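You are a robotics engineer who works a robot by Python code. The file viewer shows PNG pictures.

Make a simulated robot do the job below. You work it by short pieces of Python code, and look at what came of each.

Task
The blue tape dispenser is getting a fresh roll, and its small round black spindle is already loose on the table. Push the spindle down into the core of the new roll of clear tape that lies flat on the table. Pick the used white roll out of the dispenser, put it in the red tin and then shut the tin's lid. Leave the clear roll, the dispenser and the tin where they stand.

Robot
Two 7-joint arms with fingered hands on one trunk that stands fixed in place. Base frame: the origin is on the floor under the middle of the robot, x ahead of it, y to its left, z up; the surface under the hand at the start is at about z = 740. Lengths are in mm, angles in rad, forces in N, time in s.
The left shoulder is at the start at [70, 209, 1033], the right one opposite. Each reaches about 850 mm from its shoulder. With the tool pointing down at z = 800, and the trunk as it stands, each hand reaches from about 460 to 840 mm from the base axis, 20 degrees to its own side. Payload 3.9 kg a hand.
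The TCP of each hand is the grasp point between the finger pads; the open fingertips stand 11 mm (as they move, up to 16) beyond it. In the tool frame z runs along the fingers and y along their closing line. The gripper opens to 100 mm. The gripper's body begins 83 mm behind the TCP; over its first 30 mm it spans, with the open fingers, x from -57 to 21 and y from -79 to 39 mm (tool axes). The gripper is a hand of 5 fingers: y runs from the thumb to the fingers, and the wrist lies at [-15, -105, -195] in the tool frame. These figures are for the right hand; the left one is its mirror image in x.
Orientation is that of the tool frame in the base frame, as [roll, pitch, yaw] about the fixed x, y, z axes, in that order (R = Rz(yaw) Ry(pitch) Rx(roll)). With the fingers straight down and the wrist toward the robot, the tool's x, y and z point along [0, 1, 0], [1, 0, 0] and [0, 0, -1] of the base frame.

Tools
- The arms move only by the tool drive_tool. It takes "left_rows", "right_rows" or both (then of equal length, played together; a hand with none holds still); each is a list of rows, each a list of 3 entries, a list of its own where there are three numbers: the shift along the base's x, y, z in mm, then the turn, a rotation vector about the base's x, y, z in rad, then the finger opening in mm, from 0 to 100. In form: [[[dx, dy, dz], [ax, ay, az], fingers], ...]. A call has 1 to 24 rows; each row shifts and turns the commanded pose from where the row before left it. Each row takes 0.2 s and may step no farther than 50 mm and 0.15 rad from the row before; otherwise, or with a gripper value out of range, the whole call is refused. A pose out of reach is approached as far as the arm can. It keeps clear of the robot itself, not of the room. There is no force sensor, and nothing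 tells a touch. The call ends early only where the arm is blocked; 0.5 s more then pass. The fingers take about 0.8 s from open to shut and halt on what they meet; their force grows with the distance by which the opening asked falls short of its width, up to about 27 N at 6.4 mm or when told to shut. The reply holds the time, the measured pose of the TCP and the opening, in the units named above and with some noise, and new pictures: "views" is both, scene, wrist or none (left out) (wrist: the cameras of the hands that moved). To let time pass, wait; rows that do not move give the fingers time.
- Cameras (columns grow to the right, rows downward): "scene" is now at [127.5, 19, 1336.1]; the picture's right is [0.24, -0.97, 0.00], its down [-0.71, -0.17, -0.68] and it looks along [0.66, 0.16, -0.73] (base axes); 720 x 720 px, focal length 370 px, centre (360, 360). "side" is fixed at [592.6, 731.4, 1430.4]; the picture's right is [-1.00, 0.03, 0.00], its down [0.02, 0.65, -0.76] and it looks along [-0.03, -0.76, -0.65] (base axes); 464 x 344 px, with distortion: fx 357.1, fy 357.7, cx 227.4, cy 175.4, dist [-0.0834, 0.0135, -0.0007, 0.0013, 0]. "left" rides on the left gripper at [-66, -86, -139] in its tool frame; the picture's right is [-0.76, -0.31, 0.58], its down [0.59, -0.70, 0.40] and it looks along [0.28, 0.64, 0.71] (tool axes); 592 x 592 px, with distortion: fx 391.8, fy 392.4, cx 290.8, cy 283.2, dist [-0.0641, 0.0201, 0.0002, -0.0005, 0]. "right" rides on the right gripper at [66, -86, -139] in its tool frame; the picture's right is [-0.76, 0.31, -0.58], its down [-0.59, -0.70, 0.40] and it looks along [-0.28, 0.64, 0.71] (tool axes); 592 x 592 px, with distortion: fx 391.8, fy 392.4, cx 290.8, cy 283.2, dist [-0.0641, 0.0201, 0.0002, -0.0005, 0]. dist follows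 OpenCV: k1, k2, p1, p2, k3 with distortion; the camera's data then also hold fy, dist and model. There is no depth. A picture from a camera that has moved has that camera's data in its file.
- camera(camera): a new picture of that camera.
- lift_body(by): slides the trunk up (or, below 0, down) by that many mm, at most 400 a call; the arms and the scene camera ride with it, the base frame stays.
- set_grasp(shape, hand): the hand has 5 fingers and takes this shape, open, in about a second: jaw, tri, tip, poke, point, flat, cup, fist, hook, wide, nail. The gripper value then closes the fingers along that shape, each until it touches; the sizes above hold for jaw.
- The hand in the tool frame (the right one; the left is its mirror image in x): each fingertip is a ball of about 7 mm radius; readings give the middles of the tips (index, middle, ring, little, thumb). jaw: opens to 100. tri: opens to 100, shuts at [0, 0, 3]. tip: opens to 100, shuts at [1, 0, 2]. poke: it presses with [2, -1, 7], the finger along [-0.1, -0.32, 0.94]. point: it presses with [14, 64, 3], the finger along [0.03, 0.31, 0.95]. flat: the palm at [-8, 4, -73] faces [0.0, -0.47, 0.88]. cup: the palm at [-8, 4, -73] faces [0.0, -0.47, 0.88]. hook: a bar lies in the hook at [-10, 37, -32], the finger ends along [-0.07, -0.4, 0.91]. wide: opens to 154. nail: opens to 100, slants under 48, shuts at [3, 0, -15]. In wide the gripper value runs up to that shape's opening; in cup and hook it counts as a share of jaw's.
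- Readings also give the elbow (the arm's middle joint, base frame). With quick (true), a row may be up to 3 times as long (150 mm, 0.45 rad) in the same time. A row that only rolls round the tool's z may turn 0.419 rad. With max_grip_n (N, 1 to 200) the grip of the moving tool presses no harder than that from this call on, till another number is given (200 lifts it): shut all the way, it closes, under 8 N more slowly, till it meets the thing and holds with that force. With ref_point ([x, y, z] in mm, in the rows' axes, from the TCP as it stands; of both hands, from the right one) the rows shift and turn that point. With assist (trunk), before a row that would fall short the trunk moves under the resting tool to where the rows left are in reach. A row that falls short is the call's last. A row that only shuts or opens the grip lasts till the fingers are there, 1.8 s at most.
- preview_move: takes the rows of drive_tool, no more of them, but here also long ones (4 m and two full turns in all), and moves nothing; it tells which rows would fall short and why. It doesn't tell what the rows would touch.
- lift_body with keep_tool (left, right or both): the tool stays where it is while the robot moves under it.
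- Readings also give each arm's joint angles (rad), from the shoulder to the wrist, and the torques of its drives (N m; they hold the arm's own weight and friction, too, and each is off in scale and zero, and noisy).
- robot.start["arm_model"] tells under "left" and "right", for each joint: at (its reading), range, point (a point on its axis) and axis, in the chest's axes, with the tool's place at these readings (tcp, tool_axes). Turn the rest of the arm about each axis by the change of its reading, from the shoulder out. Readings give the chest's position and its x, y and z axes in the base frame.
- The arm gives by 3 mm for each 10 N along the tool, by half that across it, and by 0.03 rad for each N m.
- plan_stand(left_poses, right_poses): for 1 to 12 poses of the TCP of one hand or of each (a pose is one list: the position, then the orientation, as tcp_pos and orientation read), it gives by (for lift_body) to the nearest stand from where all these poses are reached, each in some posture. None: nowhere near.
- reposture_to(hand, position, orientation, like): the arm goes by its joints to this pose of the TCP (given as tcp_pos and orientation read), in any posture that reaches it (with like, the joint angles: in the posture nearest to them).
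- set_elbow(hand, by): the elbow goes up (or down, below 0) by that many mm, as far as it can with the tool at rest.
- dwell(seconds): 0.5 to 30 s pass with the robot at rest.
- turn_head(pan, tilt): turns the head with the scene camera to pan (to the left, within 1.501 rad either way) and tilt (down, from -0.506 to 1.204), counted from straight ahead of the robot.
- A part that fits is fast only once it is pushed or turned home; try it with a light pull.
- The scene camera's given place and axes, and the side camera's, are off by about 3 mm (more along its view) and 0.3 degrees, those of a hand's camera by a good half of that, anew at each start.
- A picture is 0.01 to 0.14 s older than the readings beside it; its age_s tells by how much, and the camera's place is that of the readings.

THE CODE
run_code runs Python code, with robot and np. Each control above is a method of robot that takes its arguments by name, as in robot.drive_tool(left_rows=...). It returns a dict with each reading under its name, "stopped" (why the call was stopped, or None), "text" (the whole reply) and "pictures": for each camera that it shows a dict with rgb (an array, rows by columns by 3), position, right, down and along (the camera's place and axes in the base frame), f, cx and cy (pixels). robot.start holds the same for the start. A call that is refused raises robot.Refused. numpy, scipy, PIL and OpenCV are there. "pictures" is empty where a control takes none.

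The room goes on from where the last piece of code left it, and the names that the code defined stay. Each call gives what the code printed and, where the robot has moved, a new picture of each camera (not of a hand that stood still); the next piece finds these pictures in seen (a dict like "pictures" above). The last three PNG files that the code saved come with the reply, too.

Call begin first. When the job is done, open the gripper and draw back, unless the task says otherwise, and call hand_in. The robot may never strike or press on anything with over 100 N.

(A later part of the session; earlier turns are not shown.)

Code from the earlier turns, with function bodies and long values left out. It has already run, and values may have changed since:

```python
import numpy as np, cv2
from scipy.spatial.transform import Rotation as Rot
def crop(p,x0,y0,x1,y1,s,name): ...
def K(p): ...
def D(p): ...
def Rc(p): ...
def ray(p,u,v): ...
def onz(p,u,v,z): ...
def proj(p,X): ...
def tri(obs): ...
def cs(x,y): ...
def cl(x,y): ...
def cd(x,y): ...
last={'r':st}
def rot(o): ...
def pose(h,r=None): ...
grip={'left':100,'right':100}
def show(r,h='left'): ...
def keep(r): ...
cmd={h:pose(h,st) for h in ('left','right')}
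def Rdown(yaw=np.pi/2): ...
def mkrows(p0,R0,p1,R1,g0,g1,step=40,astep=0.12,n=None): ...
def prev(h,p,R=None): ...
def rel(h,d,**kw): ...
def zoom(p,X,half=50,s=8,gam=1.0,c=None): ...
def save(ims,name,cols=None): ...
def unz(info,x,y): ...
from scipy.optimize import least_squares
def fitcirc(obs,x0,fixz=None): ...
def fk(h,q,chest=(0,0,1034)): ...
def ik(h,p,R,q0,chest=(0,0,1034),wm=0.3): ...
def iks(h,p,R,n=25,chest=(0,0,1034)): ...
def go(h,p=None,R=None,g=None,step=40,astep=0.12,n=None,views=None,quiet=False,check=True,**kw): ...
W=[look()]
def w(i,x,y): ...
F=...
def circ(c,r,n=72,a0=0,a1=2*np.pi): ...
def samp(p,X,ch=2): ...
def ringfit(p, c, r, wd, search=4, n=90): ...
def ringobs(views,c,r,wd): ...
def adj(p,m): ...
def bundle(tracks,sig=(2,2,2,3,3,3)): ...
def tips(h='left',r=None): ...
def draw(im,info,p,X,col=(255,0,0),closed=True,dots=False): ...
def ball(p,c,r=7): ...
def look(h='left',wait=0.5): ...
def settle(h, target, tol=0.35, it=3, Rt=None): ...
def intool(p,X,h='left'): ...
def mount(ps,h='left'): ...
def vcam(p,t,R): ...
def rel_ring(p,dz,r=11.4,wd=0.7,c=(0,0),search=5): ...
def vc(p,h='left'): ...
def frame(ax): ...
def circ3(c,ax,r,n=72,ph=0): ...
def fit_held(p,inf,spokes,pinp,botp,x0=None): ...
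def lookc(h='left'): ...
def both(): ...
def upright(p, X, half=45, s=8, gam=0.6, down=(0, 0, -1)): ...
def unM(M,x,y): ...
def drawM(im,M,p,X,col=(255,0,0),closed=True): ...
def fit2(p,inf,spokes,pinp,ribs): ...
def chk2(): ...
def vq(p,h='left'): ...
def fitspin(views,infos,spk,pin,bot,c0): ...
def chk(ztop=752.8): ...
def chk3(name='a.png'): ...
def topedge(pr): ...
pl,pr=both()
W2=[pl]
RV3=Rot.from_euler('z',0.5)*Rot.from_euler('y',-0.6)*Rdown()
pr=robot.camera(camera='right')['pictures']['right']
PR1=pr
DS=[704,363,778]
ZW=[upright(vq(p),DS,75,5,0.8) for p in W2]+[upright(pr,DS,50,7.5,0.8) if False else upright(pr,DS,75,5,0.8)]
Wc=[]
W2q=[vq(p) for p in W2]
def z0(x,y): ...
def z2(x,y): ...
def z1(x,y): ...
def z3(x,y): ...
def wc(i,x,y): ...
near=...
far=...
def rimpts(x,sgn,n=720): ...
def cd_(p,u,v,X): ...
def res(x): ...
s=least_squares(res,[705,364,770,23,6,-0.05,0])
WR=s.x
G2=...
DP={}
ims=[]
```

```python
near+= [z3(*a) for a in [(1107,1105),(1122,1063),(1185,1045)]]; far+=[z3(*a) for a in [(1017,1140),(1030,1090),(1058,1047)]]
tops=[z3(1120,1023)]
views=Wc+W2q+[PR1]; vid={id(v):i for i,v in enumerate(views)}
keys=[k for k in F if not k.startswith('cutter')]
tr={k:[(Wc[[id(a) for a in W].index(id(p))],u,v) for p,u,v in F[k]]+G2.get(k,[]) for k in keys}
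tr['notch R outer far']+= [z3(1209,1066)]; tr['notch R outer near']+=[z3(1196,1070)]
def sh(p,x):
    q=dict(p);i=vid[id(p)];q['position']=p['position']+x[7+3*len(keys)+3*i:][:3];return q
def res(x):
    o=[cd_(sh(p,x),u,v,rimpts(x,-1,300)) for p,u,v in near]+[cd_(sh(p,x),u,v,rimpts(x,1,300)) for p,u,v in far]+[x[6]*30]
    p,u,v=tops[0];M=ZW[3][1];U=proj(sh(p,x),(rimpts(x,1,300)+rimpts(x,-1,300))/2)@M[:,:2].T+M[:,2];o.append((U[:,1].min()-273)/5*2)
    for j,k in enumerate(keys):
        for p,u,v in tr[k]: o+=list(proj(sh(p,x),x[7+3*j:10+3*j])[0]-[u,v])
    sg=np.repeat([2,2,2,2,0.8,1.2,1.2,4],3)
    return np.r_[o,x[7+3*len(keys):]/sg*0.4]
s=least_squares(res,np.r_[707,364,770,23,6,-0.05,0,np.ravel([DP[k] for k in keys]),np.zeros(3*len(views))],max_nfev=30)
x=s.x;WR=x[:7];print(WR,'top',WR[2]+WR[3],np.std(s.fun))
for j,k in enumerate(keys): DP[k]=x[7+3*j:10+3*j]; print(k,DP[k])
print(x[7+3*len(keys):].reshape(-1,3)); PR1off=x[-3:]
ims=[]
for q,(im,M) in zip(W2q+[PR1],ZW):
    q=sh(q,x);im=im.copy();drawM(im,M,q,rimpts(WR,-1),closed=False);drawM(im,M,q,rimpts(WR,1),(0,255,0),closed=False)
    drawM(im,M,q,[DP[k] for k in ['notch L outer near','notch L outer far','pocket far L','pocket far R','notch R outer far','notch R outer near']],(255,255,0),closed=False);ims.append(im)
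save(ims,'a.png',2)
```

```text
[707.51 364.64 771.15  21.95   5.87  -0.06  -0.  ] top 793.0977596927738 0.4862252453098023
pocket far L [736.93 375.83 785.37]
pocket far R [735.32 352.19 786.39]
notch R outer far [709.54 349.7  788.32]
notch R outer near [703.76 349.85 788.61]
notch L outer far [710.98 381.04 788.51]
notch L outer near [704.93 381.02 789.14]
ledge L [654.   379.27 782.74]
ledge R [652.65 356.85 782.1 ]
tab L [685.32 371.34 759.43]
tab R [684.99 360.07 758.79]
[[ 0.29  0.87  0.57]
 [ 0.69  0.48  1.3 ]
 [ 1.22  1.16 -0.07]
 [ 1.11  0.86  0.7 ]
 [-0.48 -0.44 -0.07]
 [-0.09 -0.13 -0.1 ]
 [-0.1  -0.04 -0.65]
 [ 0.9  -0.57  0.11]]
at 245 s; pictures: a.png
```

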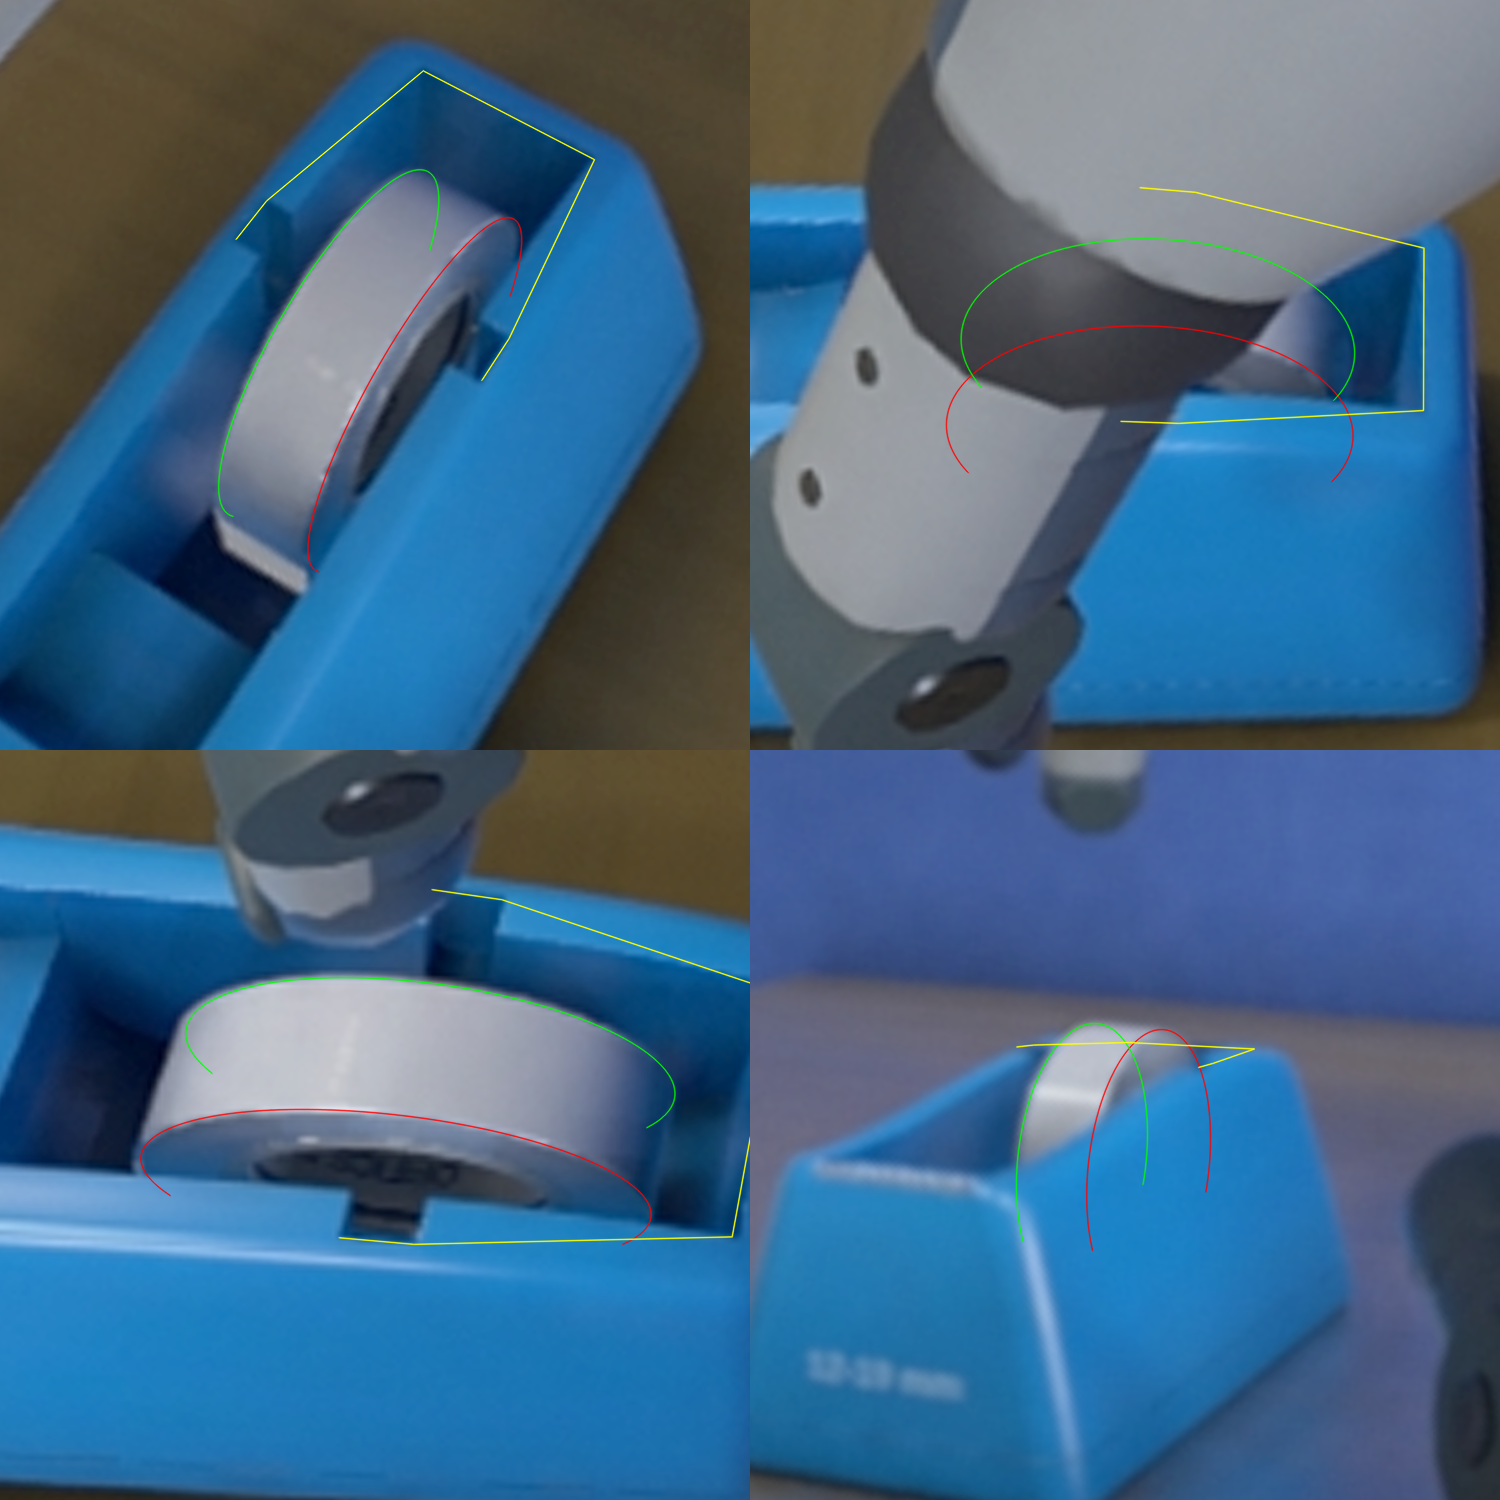

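```python
ql=np.array(last['r']['left_joint angles']); print(ql)
def RW(tl): return Rot.from_euler('z',-0.06)*Rot.from_euler('y',-tl)*Rdown(np.pi)
for tl in (0,0.1,0.2,0.3,0.4):
    for z in (795,850):
        q,e,m=ik('left',np.array([707.5,364.7,z]),RW(tl),ql,wm=3); print(tl,z,q,round(e,1),round(m,2),fk('left',q)[2][3].round(),fk('left',q)[2][5].round())
```

```text
[ 1.87  0.54  0.73  0.76 -1.1  -0.99  1.13]
0 795 [ 1.77  0.15  0.22  0.51 -0.49 -1.53  2.13] 0.0 0.47 [ 356.  245. 1061.] [686. 261. 990.]
0 850 [ 1.87  0.14  0.19  0.54 -0.42 -1.6   2.11] 0.0 0.5 [ 352.  245. 1091.] [ 686.  261. 1045.]
0.1 795 [ 1.91  0.14  0.11  0.78 -0.53 -1.3   2.2 ] 0.0 0.55 [ 349.  247. 1102.] [667. 262. 987.]
0.1 850 [ 2.01  0.15  0.12  0.8  -0.49 -1.38  2.18] 0.0 0.55 [ 340.  249. 1130.] [ 667.  262. 1042.]
0.2 795 [ 2.    0.12  0.01  0.96 -0.58 -1.1   2.27] 0.0 0.52 [ 343.  241. 1127.] [648. 263. 983.]
0.2 850 [ 2.11  0.13  0.04  0.97 -0.55 -1.19  2.24] 0.0 0.53 [ 331.  246. 1154.] [ 648.  263. 1038.]
0.3 795 [ 2.06  0.07 -0.08  1.09 -0.62 -0.91  2.34] 0.0 0.47 [ 337.  230. 1144.] [629. 264. 977.]
0.3 850 [ 2.17  0.09 -0.04  1.12 -0.59 -1.    2.3 ] 0.0 0.49 [ 323.  236. 1172.] [ 629.  264. 1032.]
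0.4 795 [ 2.1  -0.01 -0.18  1.21 -0.65 -0.72  2.41] 0.0 0.4 [ 334.  212. 1154.] [612. 265. 969.]
0.4 850 [ 2.22  0.03 -0.13  1.23 -0.64 -0.81  2.36] 0.0 0.43 [ 317.  222. 1184.] [ 612.  265. 1024.]
at 245 s; pictures: none, as the robot has not moved
```

```python
go('left',[707.5,364.7,850],RW(0.1),astep=0.1)
RV4=Rot.from_euler('z',0.17)*Rot.from_euler('y',-0.6)*Rdown()
go('right',[580,298,778],RV4,step=15)
r=keep(robot.set_grasp(shape='nail',hand='left')); grip['left']=100
ims=[]
for g in (46,30,22,12):
    go('left',g=g,n=1,max_grip_n=5,quiet=True); keep(robot.dwell(seconds=0.8)); pl,pr=both()
    print(g,last['r']['left_width'],last['r']['left_fingertips'])
    ims.append(upright(pr,[707.5,364.7,858],50,4,0.8)[0]); 
save(ims,'a.png')
```

```text
t 247.4 stop None pos [708.7, 365.0, 849.2] ori [3.141, 0.105, 3.078] w 99.6 elbow [339.2, 284.1, 1111.6]
Traceback (most recent call last):
  File "code80", line 4, in <module>
    go('right',[580,298,778],RV4,step=15)
    ~~^^^^^^^^^^^^^^^^^^^^^^^^^^^^^^^^^^^
  File "code11", line 14, in go
    if 'every row is in reach' not in t: raise RuntimeError(t)
                                         ^^^^^^^^^^^^^^^^^^^^^
RuntimeError: right hand would fall short: row 3 (row 3: the arm would meet the robot's body; short by 4.0 mm and 0.035 rad; the last pose is in reach with the trunk moved by -50.0 mm; with assist the robot looks for a place from which the rows are in reach)
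right fingertips at the last pose, as now bent (base frame): [[542.0, 294.0, 805.0], [542.0, 282.0, 804.0], [539.0, 267.0, 806.0], [540.0, 256.0, 811.0], [581.0, 319.0, 802.0]]
at 247 s; pictures: scene, left, side
```

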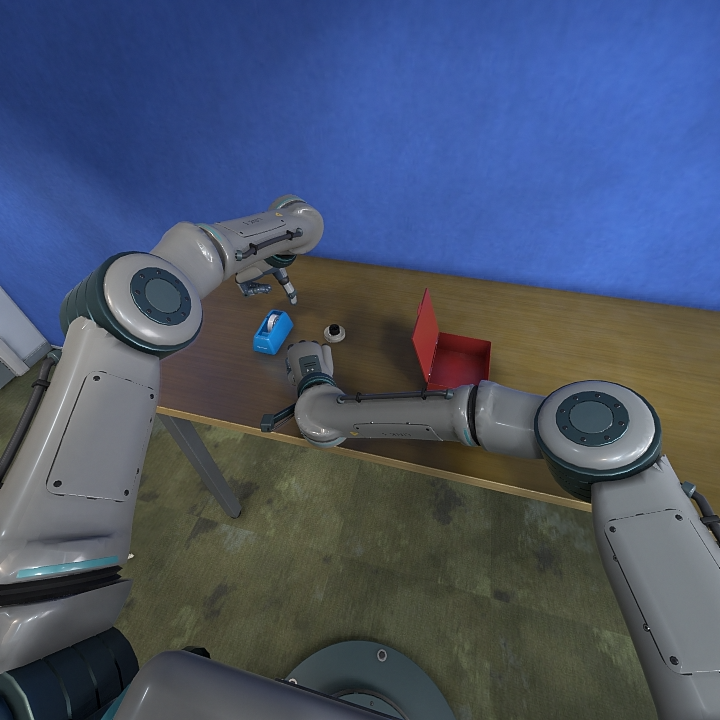

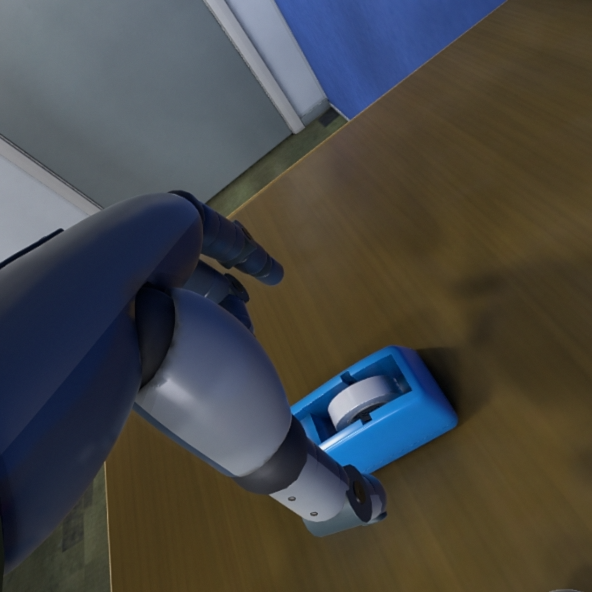

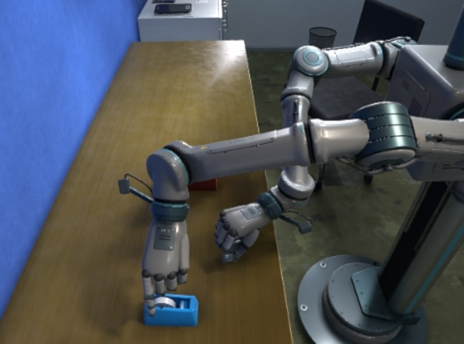

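```python
RV4=Rot.from_euler('z',0.3)*Rot.from_euler('y',-0.6)*Rdown()
go('right',[592,278,778],RV4,step=15)
r=keep(robot.set_grasp(shape='nail',hand='left')); grip['left']=100
ims=[];ims2=[]
for g in (46,30,22,12):
    go('left',g=g,n=1,max_grip_n=5,quiet=True); keep(robot.dwell(seconds=0.8)); pl,pr=both()
    print(g,last['r']['left_width'],last['r']['left_fingertips'])
    im,M=upright(pr,[707.5,364.7,858],50,4,0.8)
    for t in tips()[[0,4]]: drawM(im,M,pr,ball(pr,t))
    ims.append(im); ims2.append(zoom(pl,None,50,4,0.8,c=(315,365))[0])
save(ims+ims2,'a.png',4)
```

```text
t 248.2 stop None pos [592.0, 277.9, 777.3] ori [2.544, 0.001, 1.869] w 0.0 elbow [336.4, -90.2, 1024.8]
46 46.5 [[-1.3, 30.1, -14.3], [8.4, -12.1, -31.6], [23.9, -17.0, -40.8], [33.2, -16.6, -48.3], [-1.3, -30.4, -12.6]]
30 31.3 [[-2.1, 23.1, -13.8], [8.4, -12.1, -31.6], [23.9, -17.0, -40.8], [33.2, -16.6, -48.3], [-2.5, -22.8, -14.7]]
22 22.8 [[-3.2, 18.7, -13.9], [8.2, -11.9, -32.9], [23.9, -17.0, -40.8], [32.9, -14.7, -49.1], [-2.4, -18.7, -15.5]]
12 11.9 [[-4.1, 13.5, -14.9], [9.1, -11.7, -31.7], [23.7, -15.7, -40.4], [33.7, -16.1, -48.9], [-2.4, -13.7, -14.6]]
at 260 s; pictures: scene, right, left, side, a.png
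```

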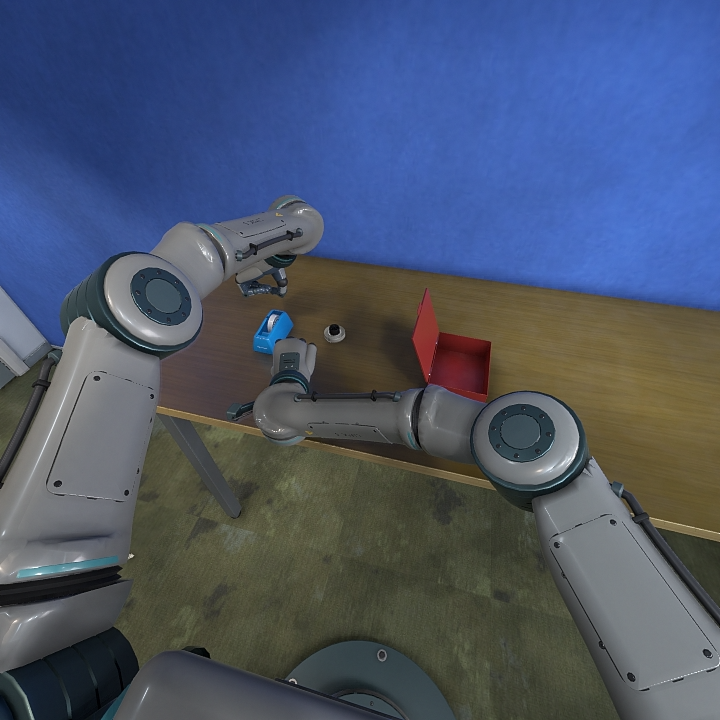

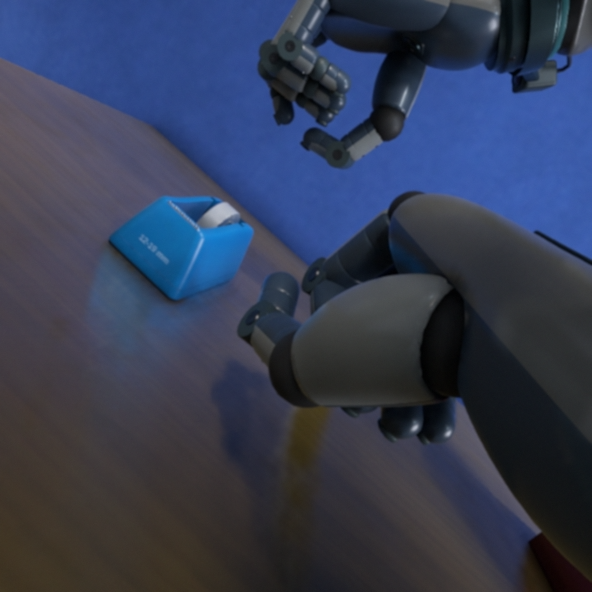

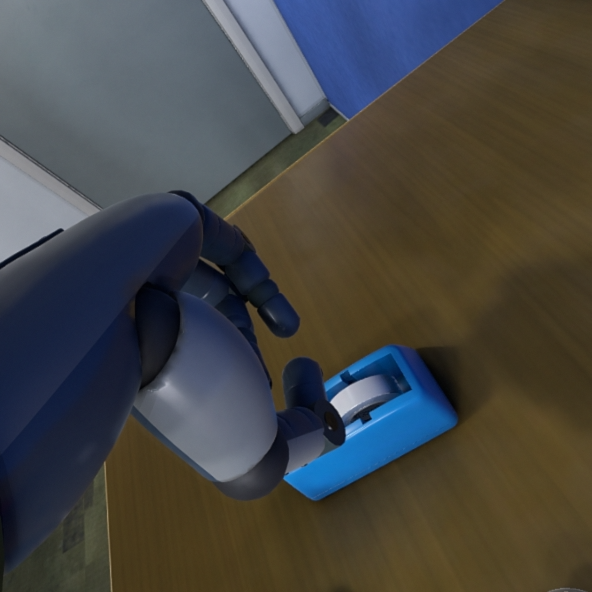

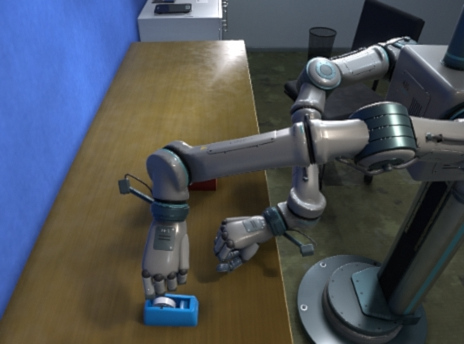

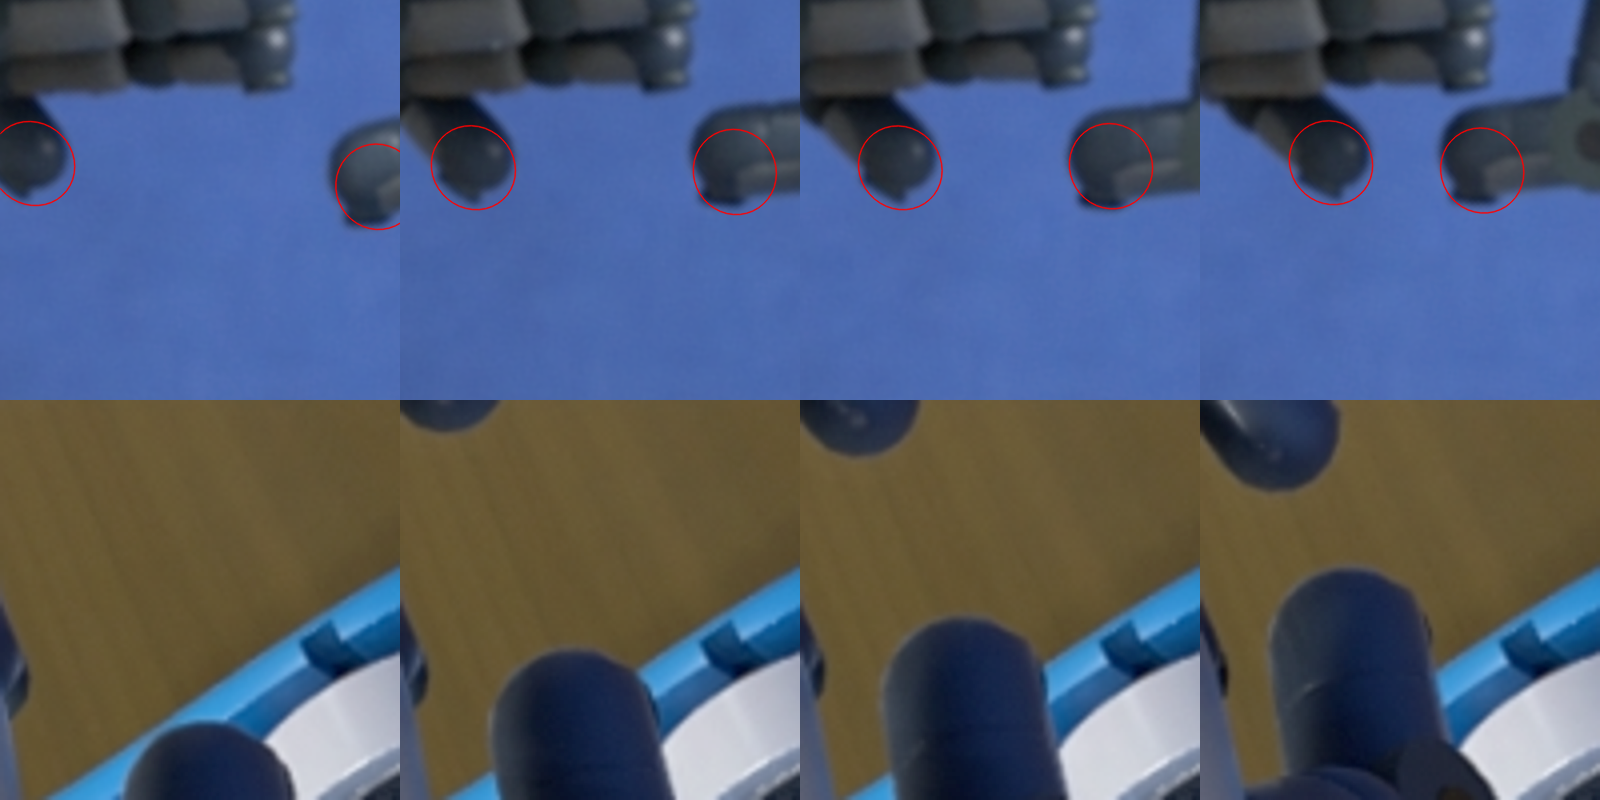

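```python
go('left',g=19,n=1); keep(robot.dwell(seconds=0.5))
bt=np.array([-3,0,-14.7]); RWW=RW(0.1)
def tcpB(B): return np.array(B)-RWW.apply(bt)
go('left',tcpB([707.5,364.7,804]),step=10)
def chkW(name='a.png'):
    pl,pr=both(); q=vq(pl)
    a,M=upright(q,[707.5,364.7,792],50,8,0.7); b,M2=upright(pr,[707.5,364.7,792],40,10,0.8)
    drawM(a,M,q,rimpts(WR,-1),closed=False);drawM(a,M,q,rimpts(WR,1),(0,255,0),closed=False)
    print(last['r']['left_width'],last['r']['left_fingertips'][::4],'tips',tips()[[0,4]].ravel(),last['r']['left_joint torques'],cmd['left'][0])
    save([a,b],name); return pl,pr
pl,pr=chkW()
```

```text
t 260.4 stop None pos [708.7, 364.7, 848.8] ori [3.139, 0.102, 3.078] w 19.4 elbow [337.1, 283.6, 1113.5]
t 262.7 stop None pos [707.8, 365.1, 787.7] ori [3.139, 0.102, 3.078] w 19.5 elbow [346.8, 283.4, 1084.1]
19.5 [[-2.9, 17.6, -14.9], [-2.7, -17.0, -14.7]] tips [710.28 382.24 802.86 707.91 347.72 802.55] [19.11, -2.5, 2.46, -6.44, -0.67, -0.28, -0.08] [705.99 364.79 789.07]
at 263 s; pictures: scene, left, side, a.png
```

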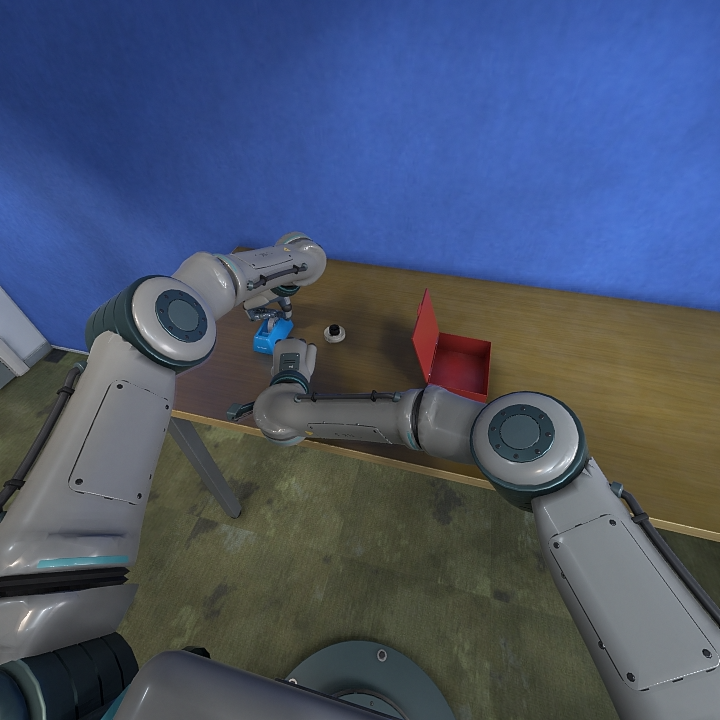

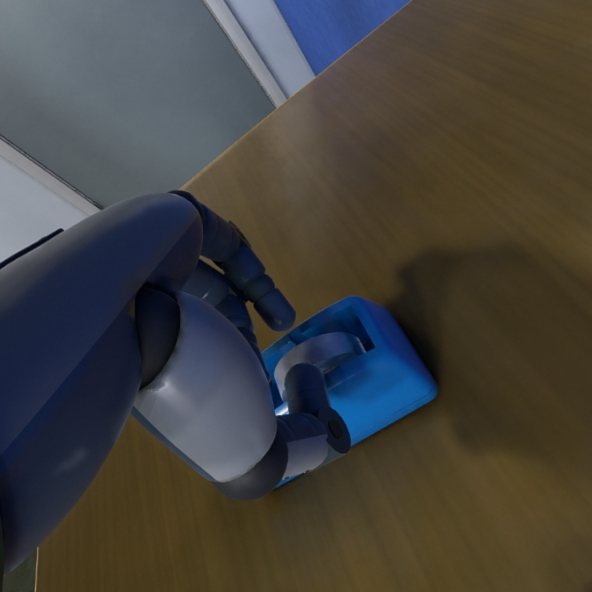

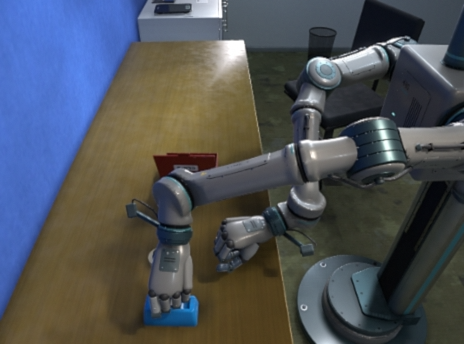

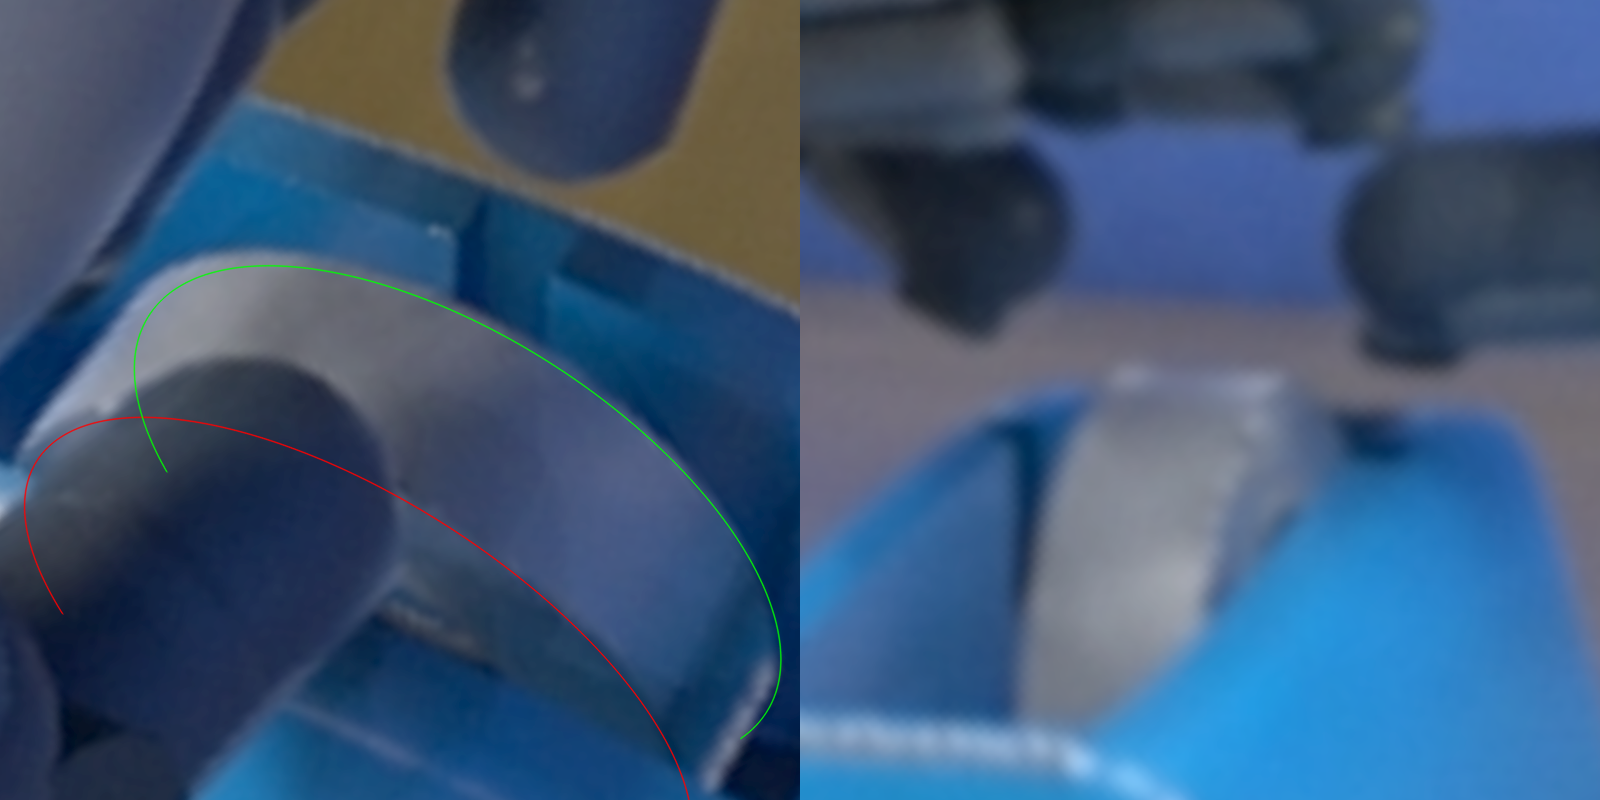

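```python
pr_nail=pr
rel('left',[0,0,30],step=10)
r=keep(robot.set_grasp(shape='tip',hand='left')); grip['left']=100
go('left',g=30,n=1); keep(robot.dwell(seconds=0.8)); go('left',g=19,n=1); keep(robot.dwell(seconds=0.8))
bt=np.array([-0.7,-0.3,3.2])
go('left',tcpB([707.5,364.7,804]),step=5)
pl,pr=chkW()
```

```text
t 264.1 stop None pos [707.5, 364.6, 818.4] ori [3.139, 0.102, 3.078] w 19.5 elbow [339.8, 284.1, 1101.6]
t 266.9 stop None pos [707.5, 364.6, 818.4] ori [3.139, 0.102, 3.078] w 30.4 elbow [340.7, 282.6, 1103.3]
t 268.7 stop None pos [707.5, 364.6, 818.4] ori [3.139, 0.102, 3.078] w 17.6 elbow [340.7, 282.6, 1103.3]
t 270.3 stop None pos [707.2, 364.4, 806.1] ori [3.139, 0.102, 3.078] w 18.4 elbow [342.0, 281.9, 1099.2]
18.4 [[-1.0, 16.3, 3.4], [0.2, -17.1, 3.0]] tips [709.47 380.59 802.96 706.12 347.34 803.15] [19.0, -2.05, 2.4, -6.55, -0.66, -0.28, -0.08] [706.5  365.06 807.11]
at 271 s; pictures: scene, left, side, a.png
```

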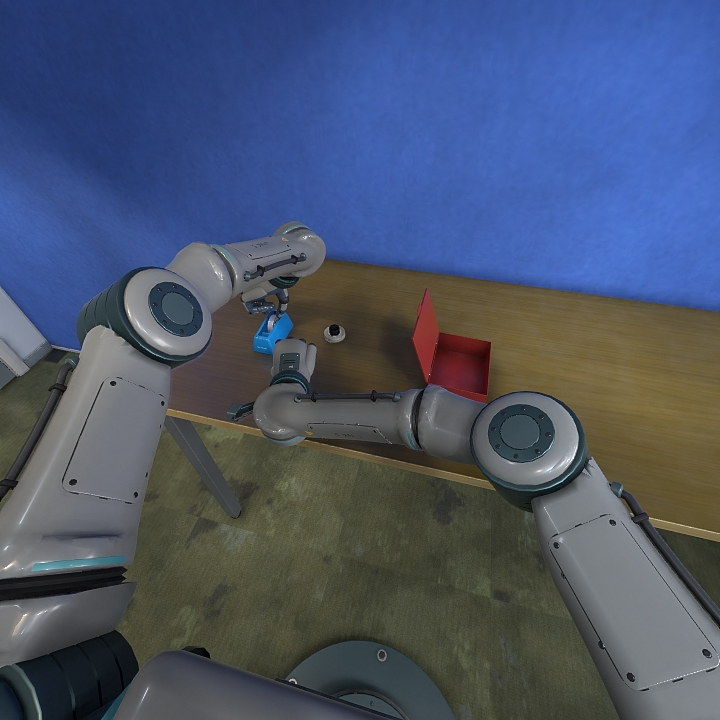

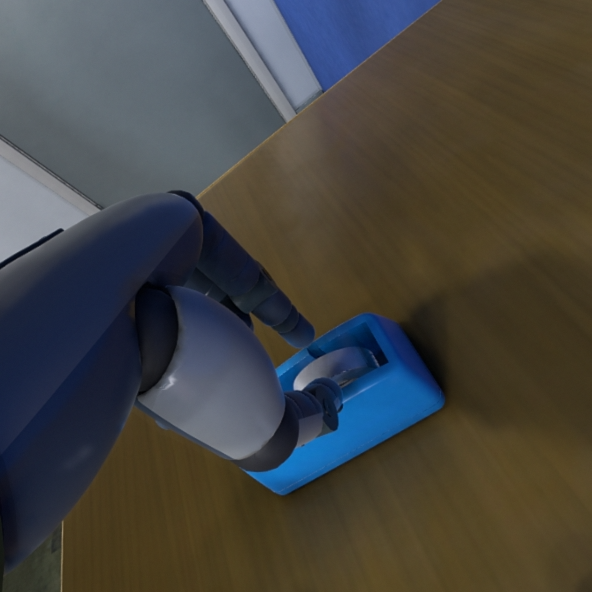

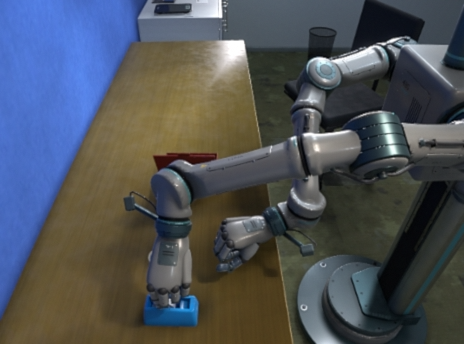

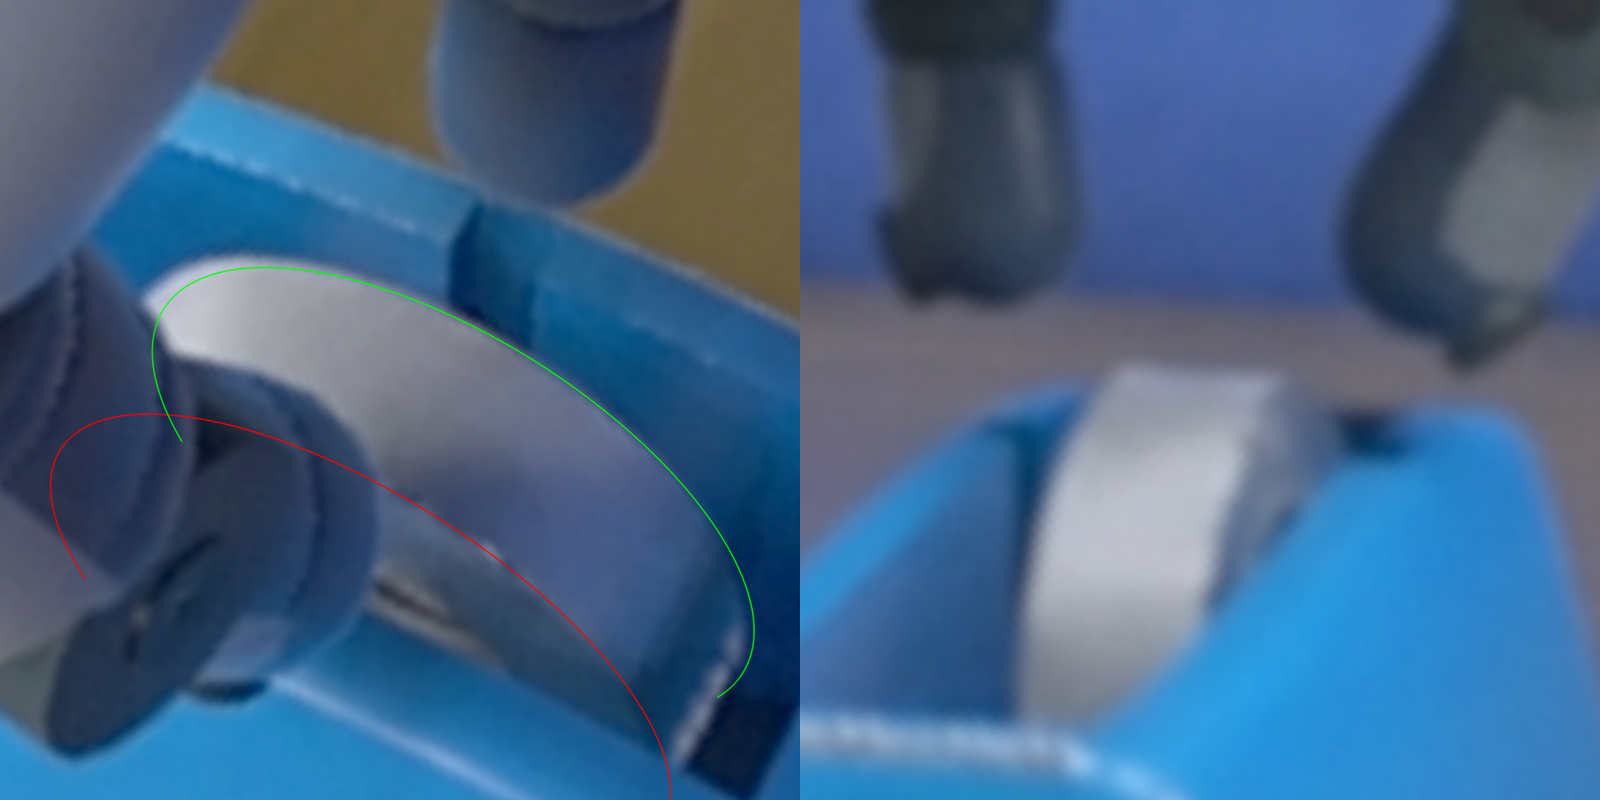

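```python
go('left',g=14,n=1); keep(robot.dwell(seconds=0.8))
RWW=Rot.from_rotvec([-0.052,0,0])*RW(0.1)
go('left',tcpB([707.5,365.2,800]),RWW,n=4)
pl,pr=chkW()
```

```text
t 271.7 stop None pos [707.1, 364.5, 806.2] ori [3.139, 0.102, 3.078] w 13.6 elbow [342.0, 281.9, 1099.2]
t 273.7 stop None pos [708.3, 365.0, 802.2] ori [-3.089, 0.101, 3.083] w 13.7 elbow [345.2, 285.8, 1093.4]
13.7 [[-1.2, 14.2, 3.3], [0.1, -15.1, 2.9]] tips [710.72 378.89 798.1  707.52 349.79 799.9 ] [18.86, -2.17, 2.58, -6.45, -0.64, -0.22, -0.08] [706.5  365.72 803.09]
at 274 s; pictures: scene, left, side, a.png
```

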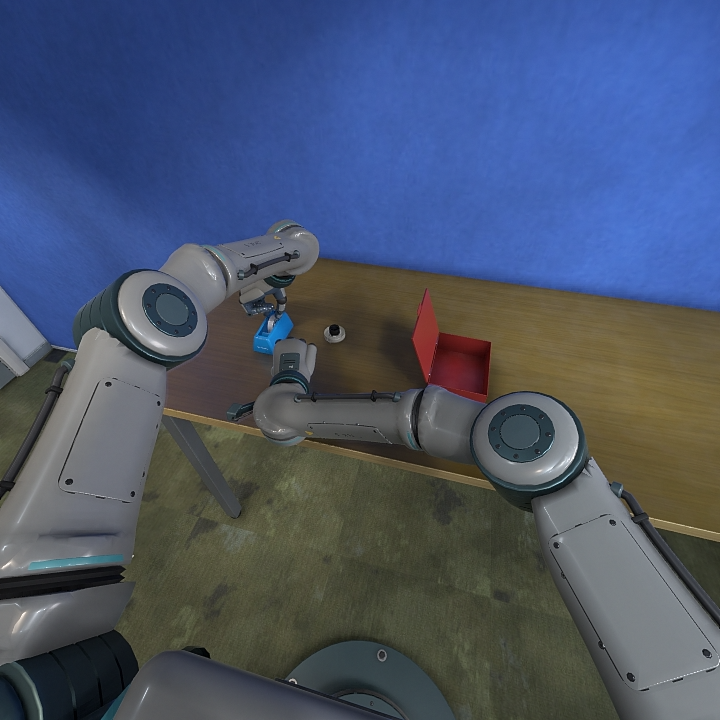

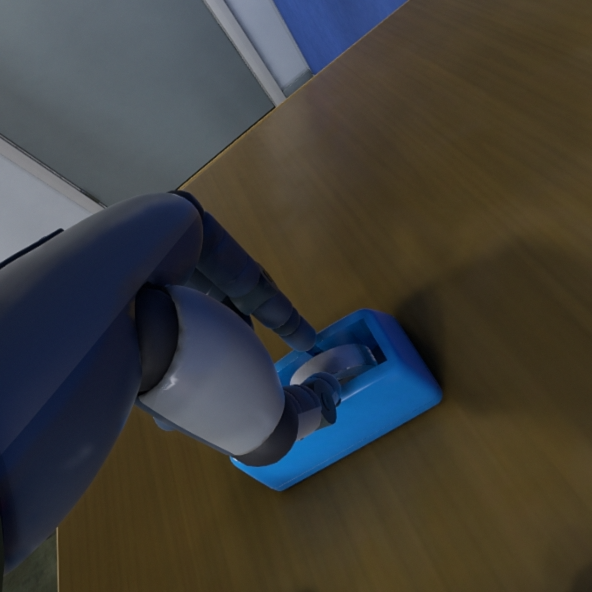

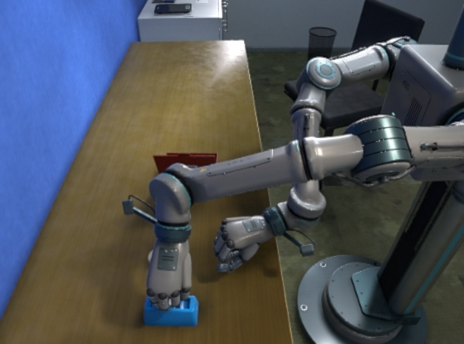

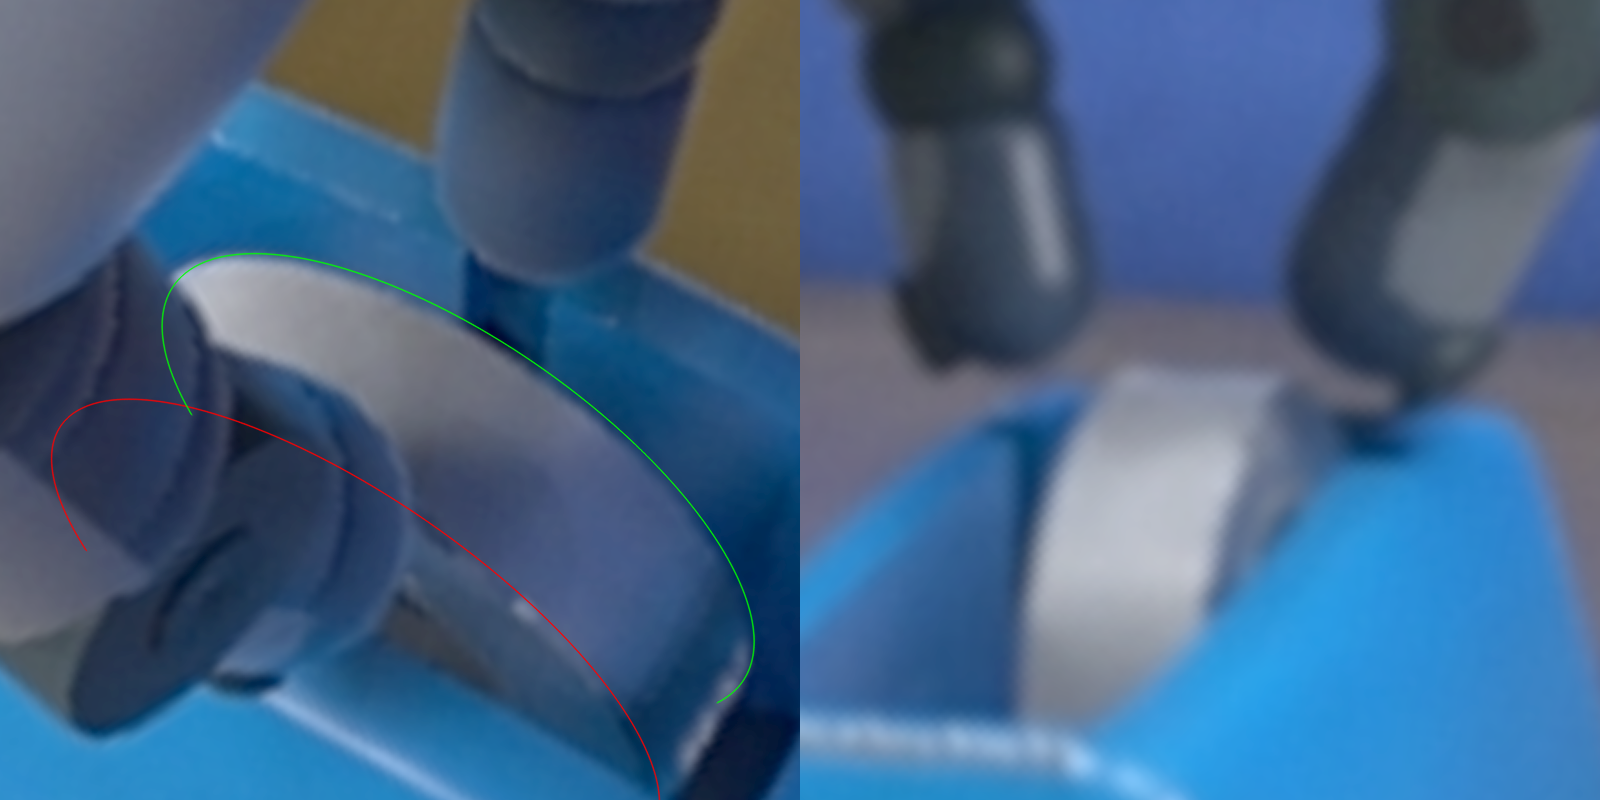

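```python
rel('left',[0,0,-1.1],n=2); rel('left',[0.3,5,0],n=5)
pl,pr=chkW()
```

```text
t 274.7 stop None pos [707.6, 365.8, 799.8] ori [-3.089, 0.101, 3.083] w 13.7 elbow [342.9, 290.7, 1092.8]
t 276.0 stop None pos [708.4, 371.0, 801.6] ori [-3.089, 0.103, 3.083] w 13.7 elbow [345.2, 291.3, 1091.8]
13.7 [[-1.2, 14.2, 3.3], [0.1, -15.1, 2.9]] tips [710.83 384.99 797.8  707.62 355.89 799.6 ] [18.8, -2.36, 2.53, -6.53, -0.64, -0.23, -0.08] [706.8  370.72 801.99]
at 277 s; pictures: scene, left, side, a.png
```

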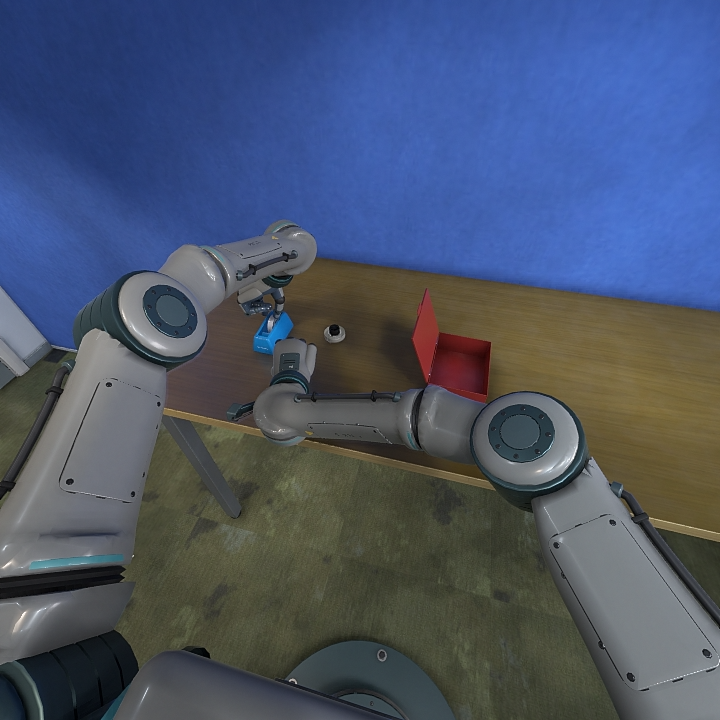

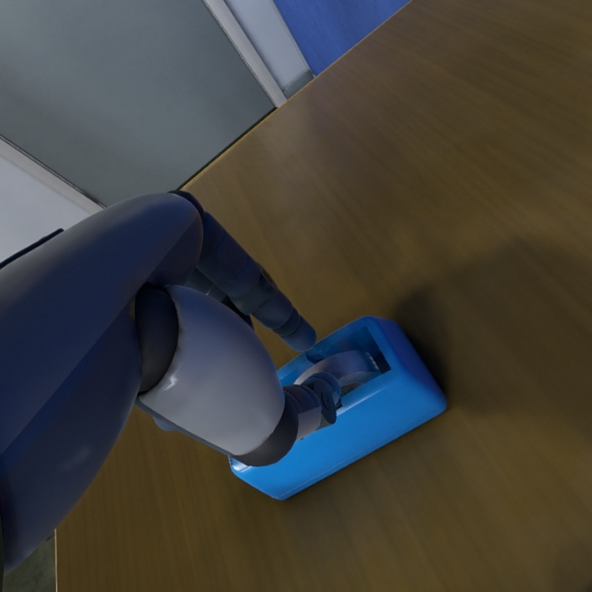

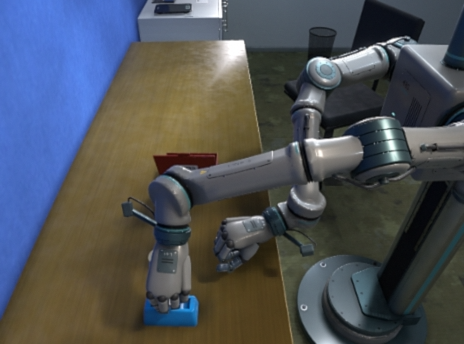

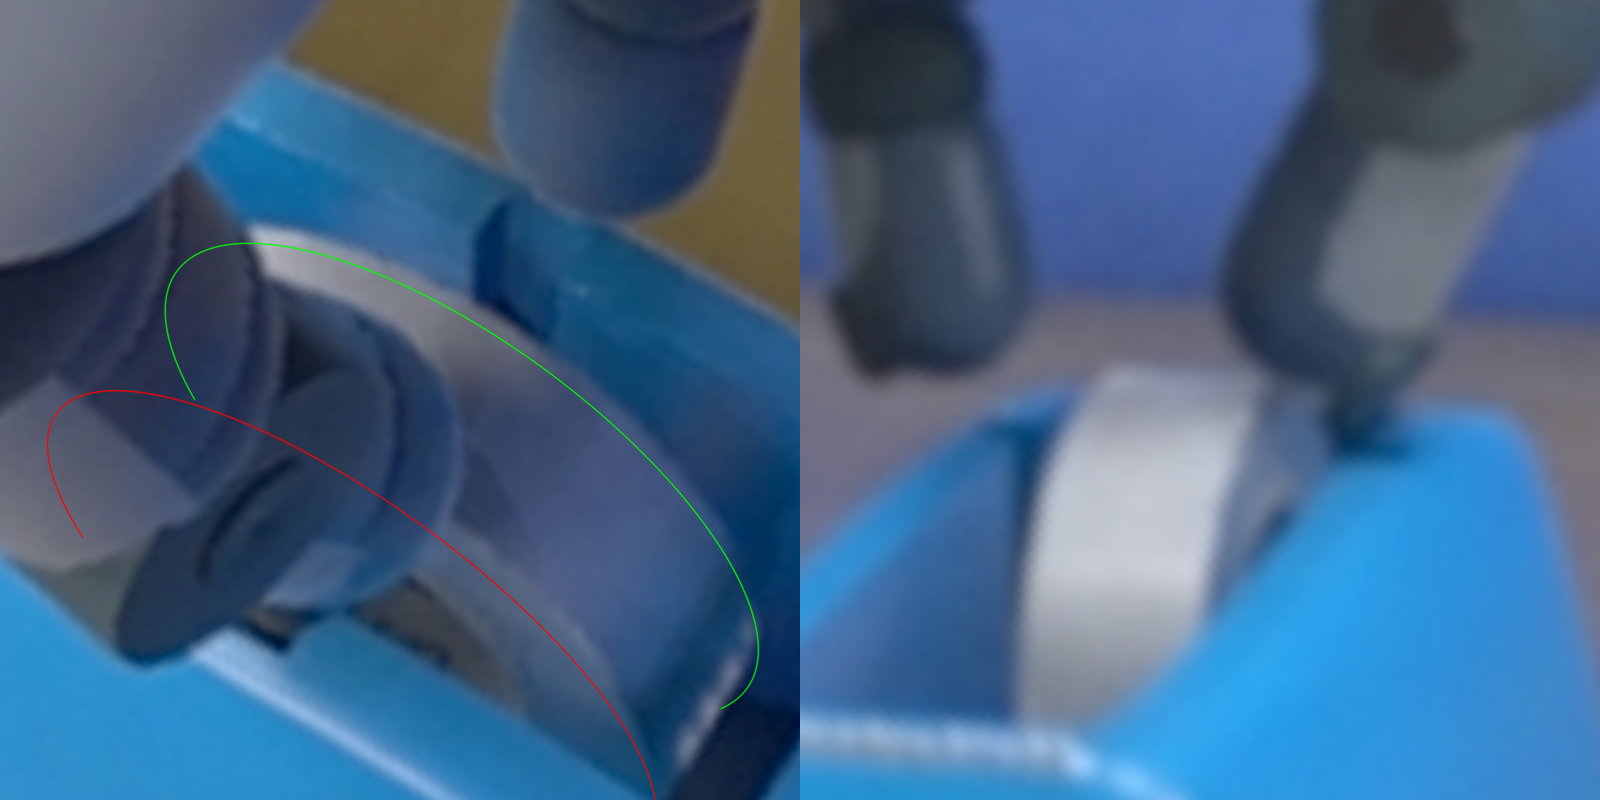

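```python
rel('left',[0.1,1.5,-0.3],n=2); rel('left',[0.1,2.0,-2.2],n=4)
pl,pr=chkW()
```

```text
t 277.2 stop None pos [707.9, 371.9, 800.2] ori [-3.089, 0.103, 3.083] w 13.7 elbow [343.8, 288.0, 1090.0]
t 278.3 stop None pos [709.0, 374.7, 798.6] ori [-3.089, 0.103, 3.083] w 13.9 elbow [341.5, 291.2, 1089.2]
13.9 [[-1.2, 14.2, 3.3], [0.1, -15.1, 2.9]] tips [711.43 388.69 794.7  708.22 359.59 796.5 ] [18.82, -2.52, 2.39, -6.47, -0.67, -0.24, -0.06] [707.   374.22 799.49]
at 279 s; pictures: scene, left, side, a.png
```

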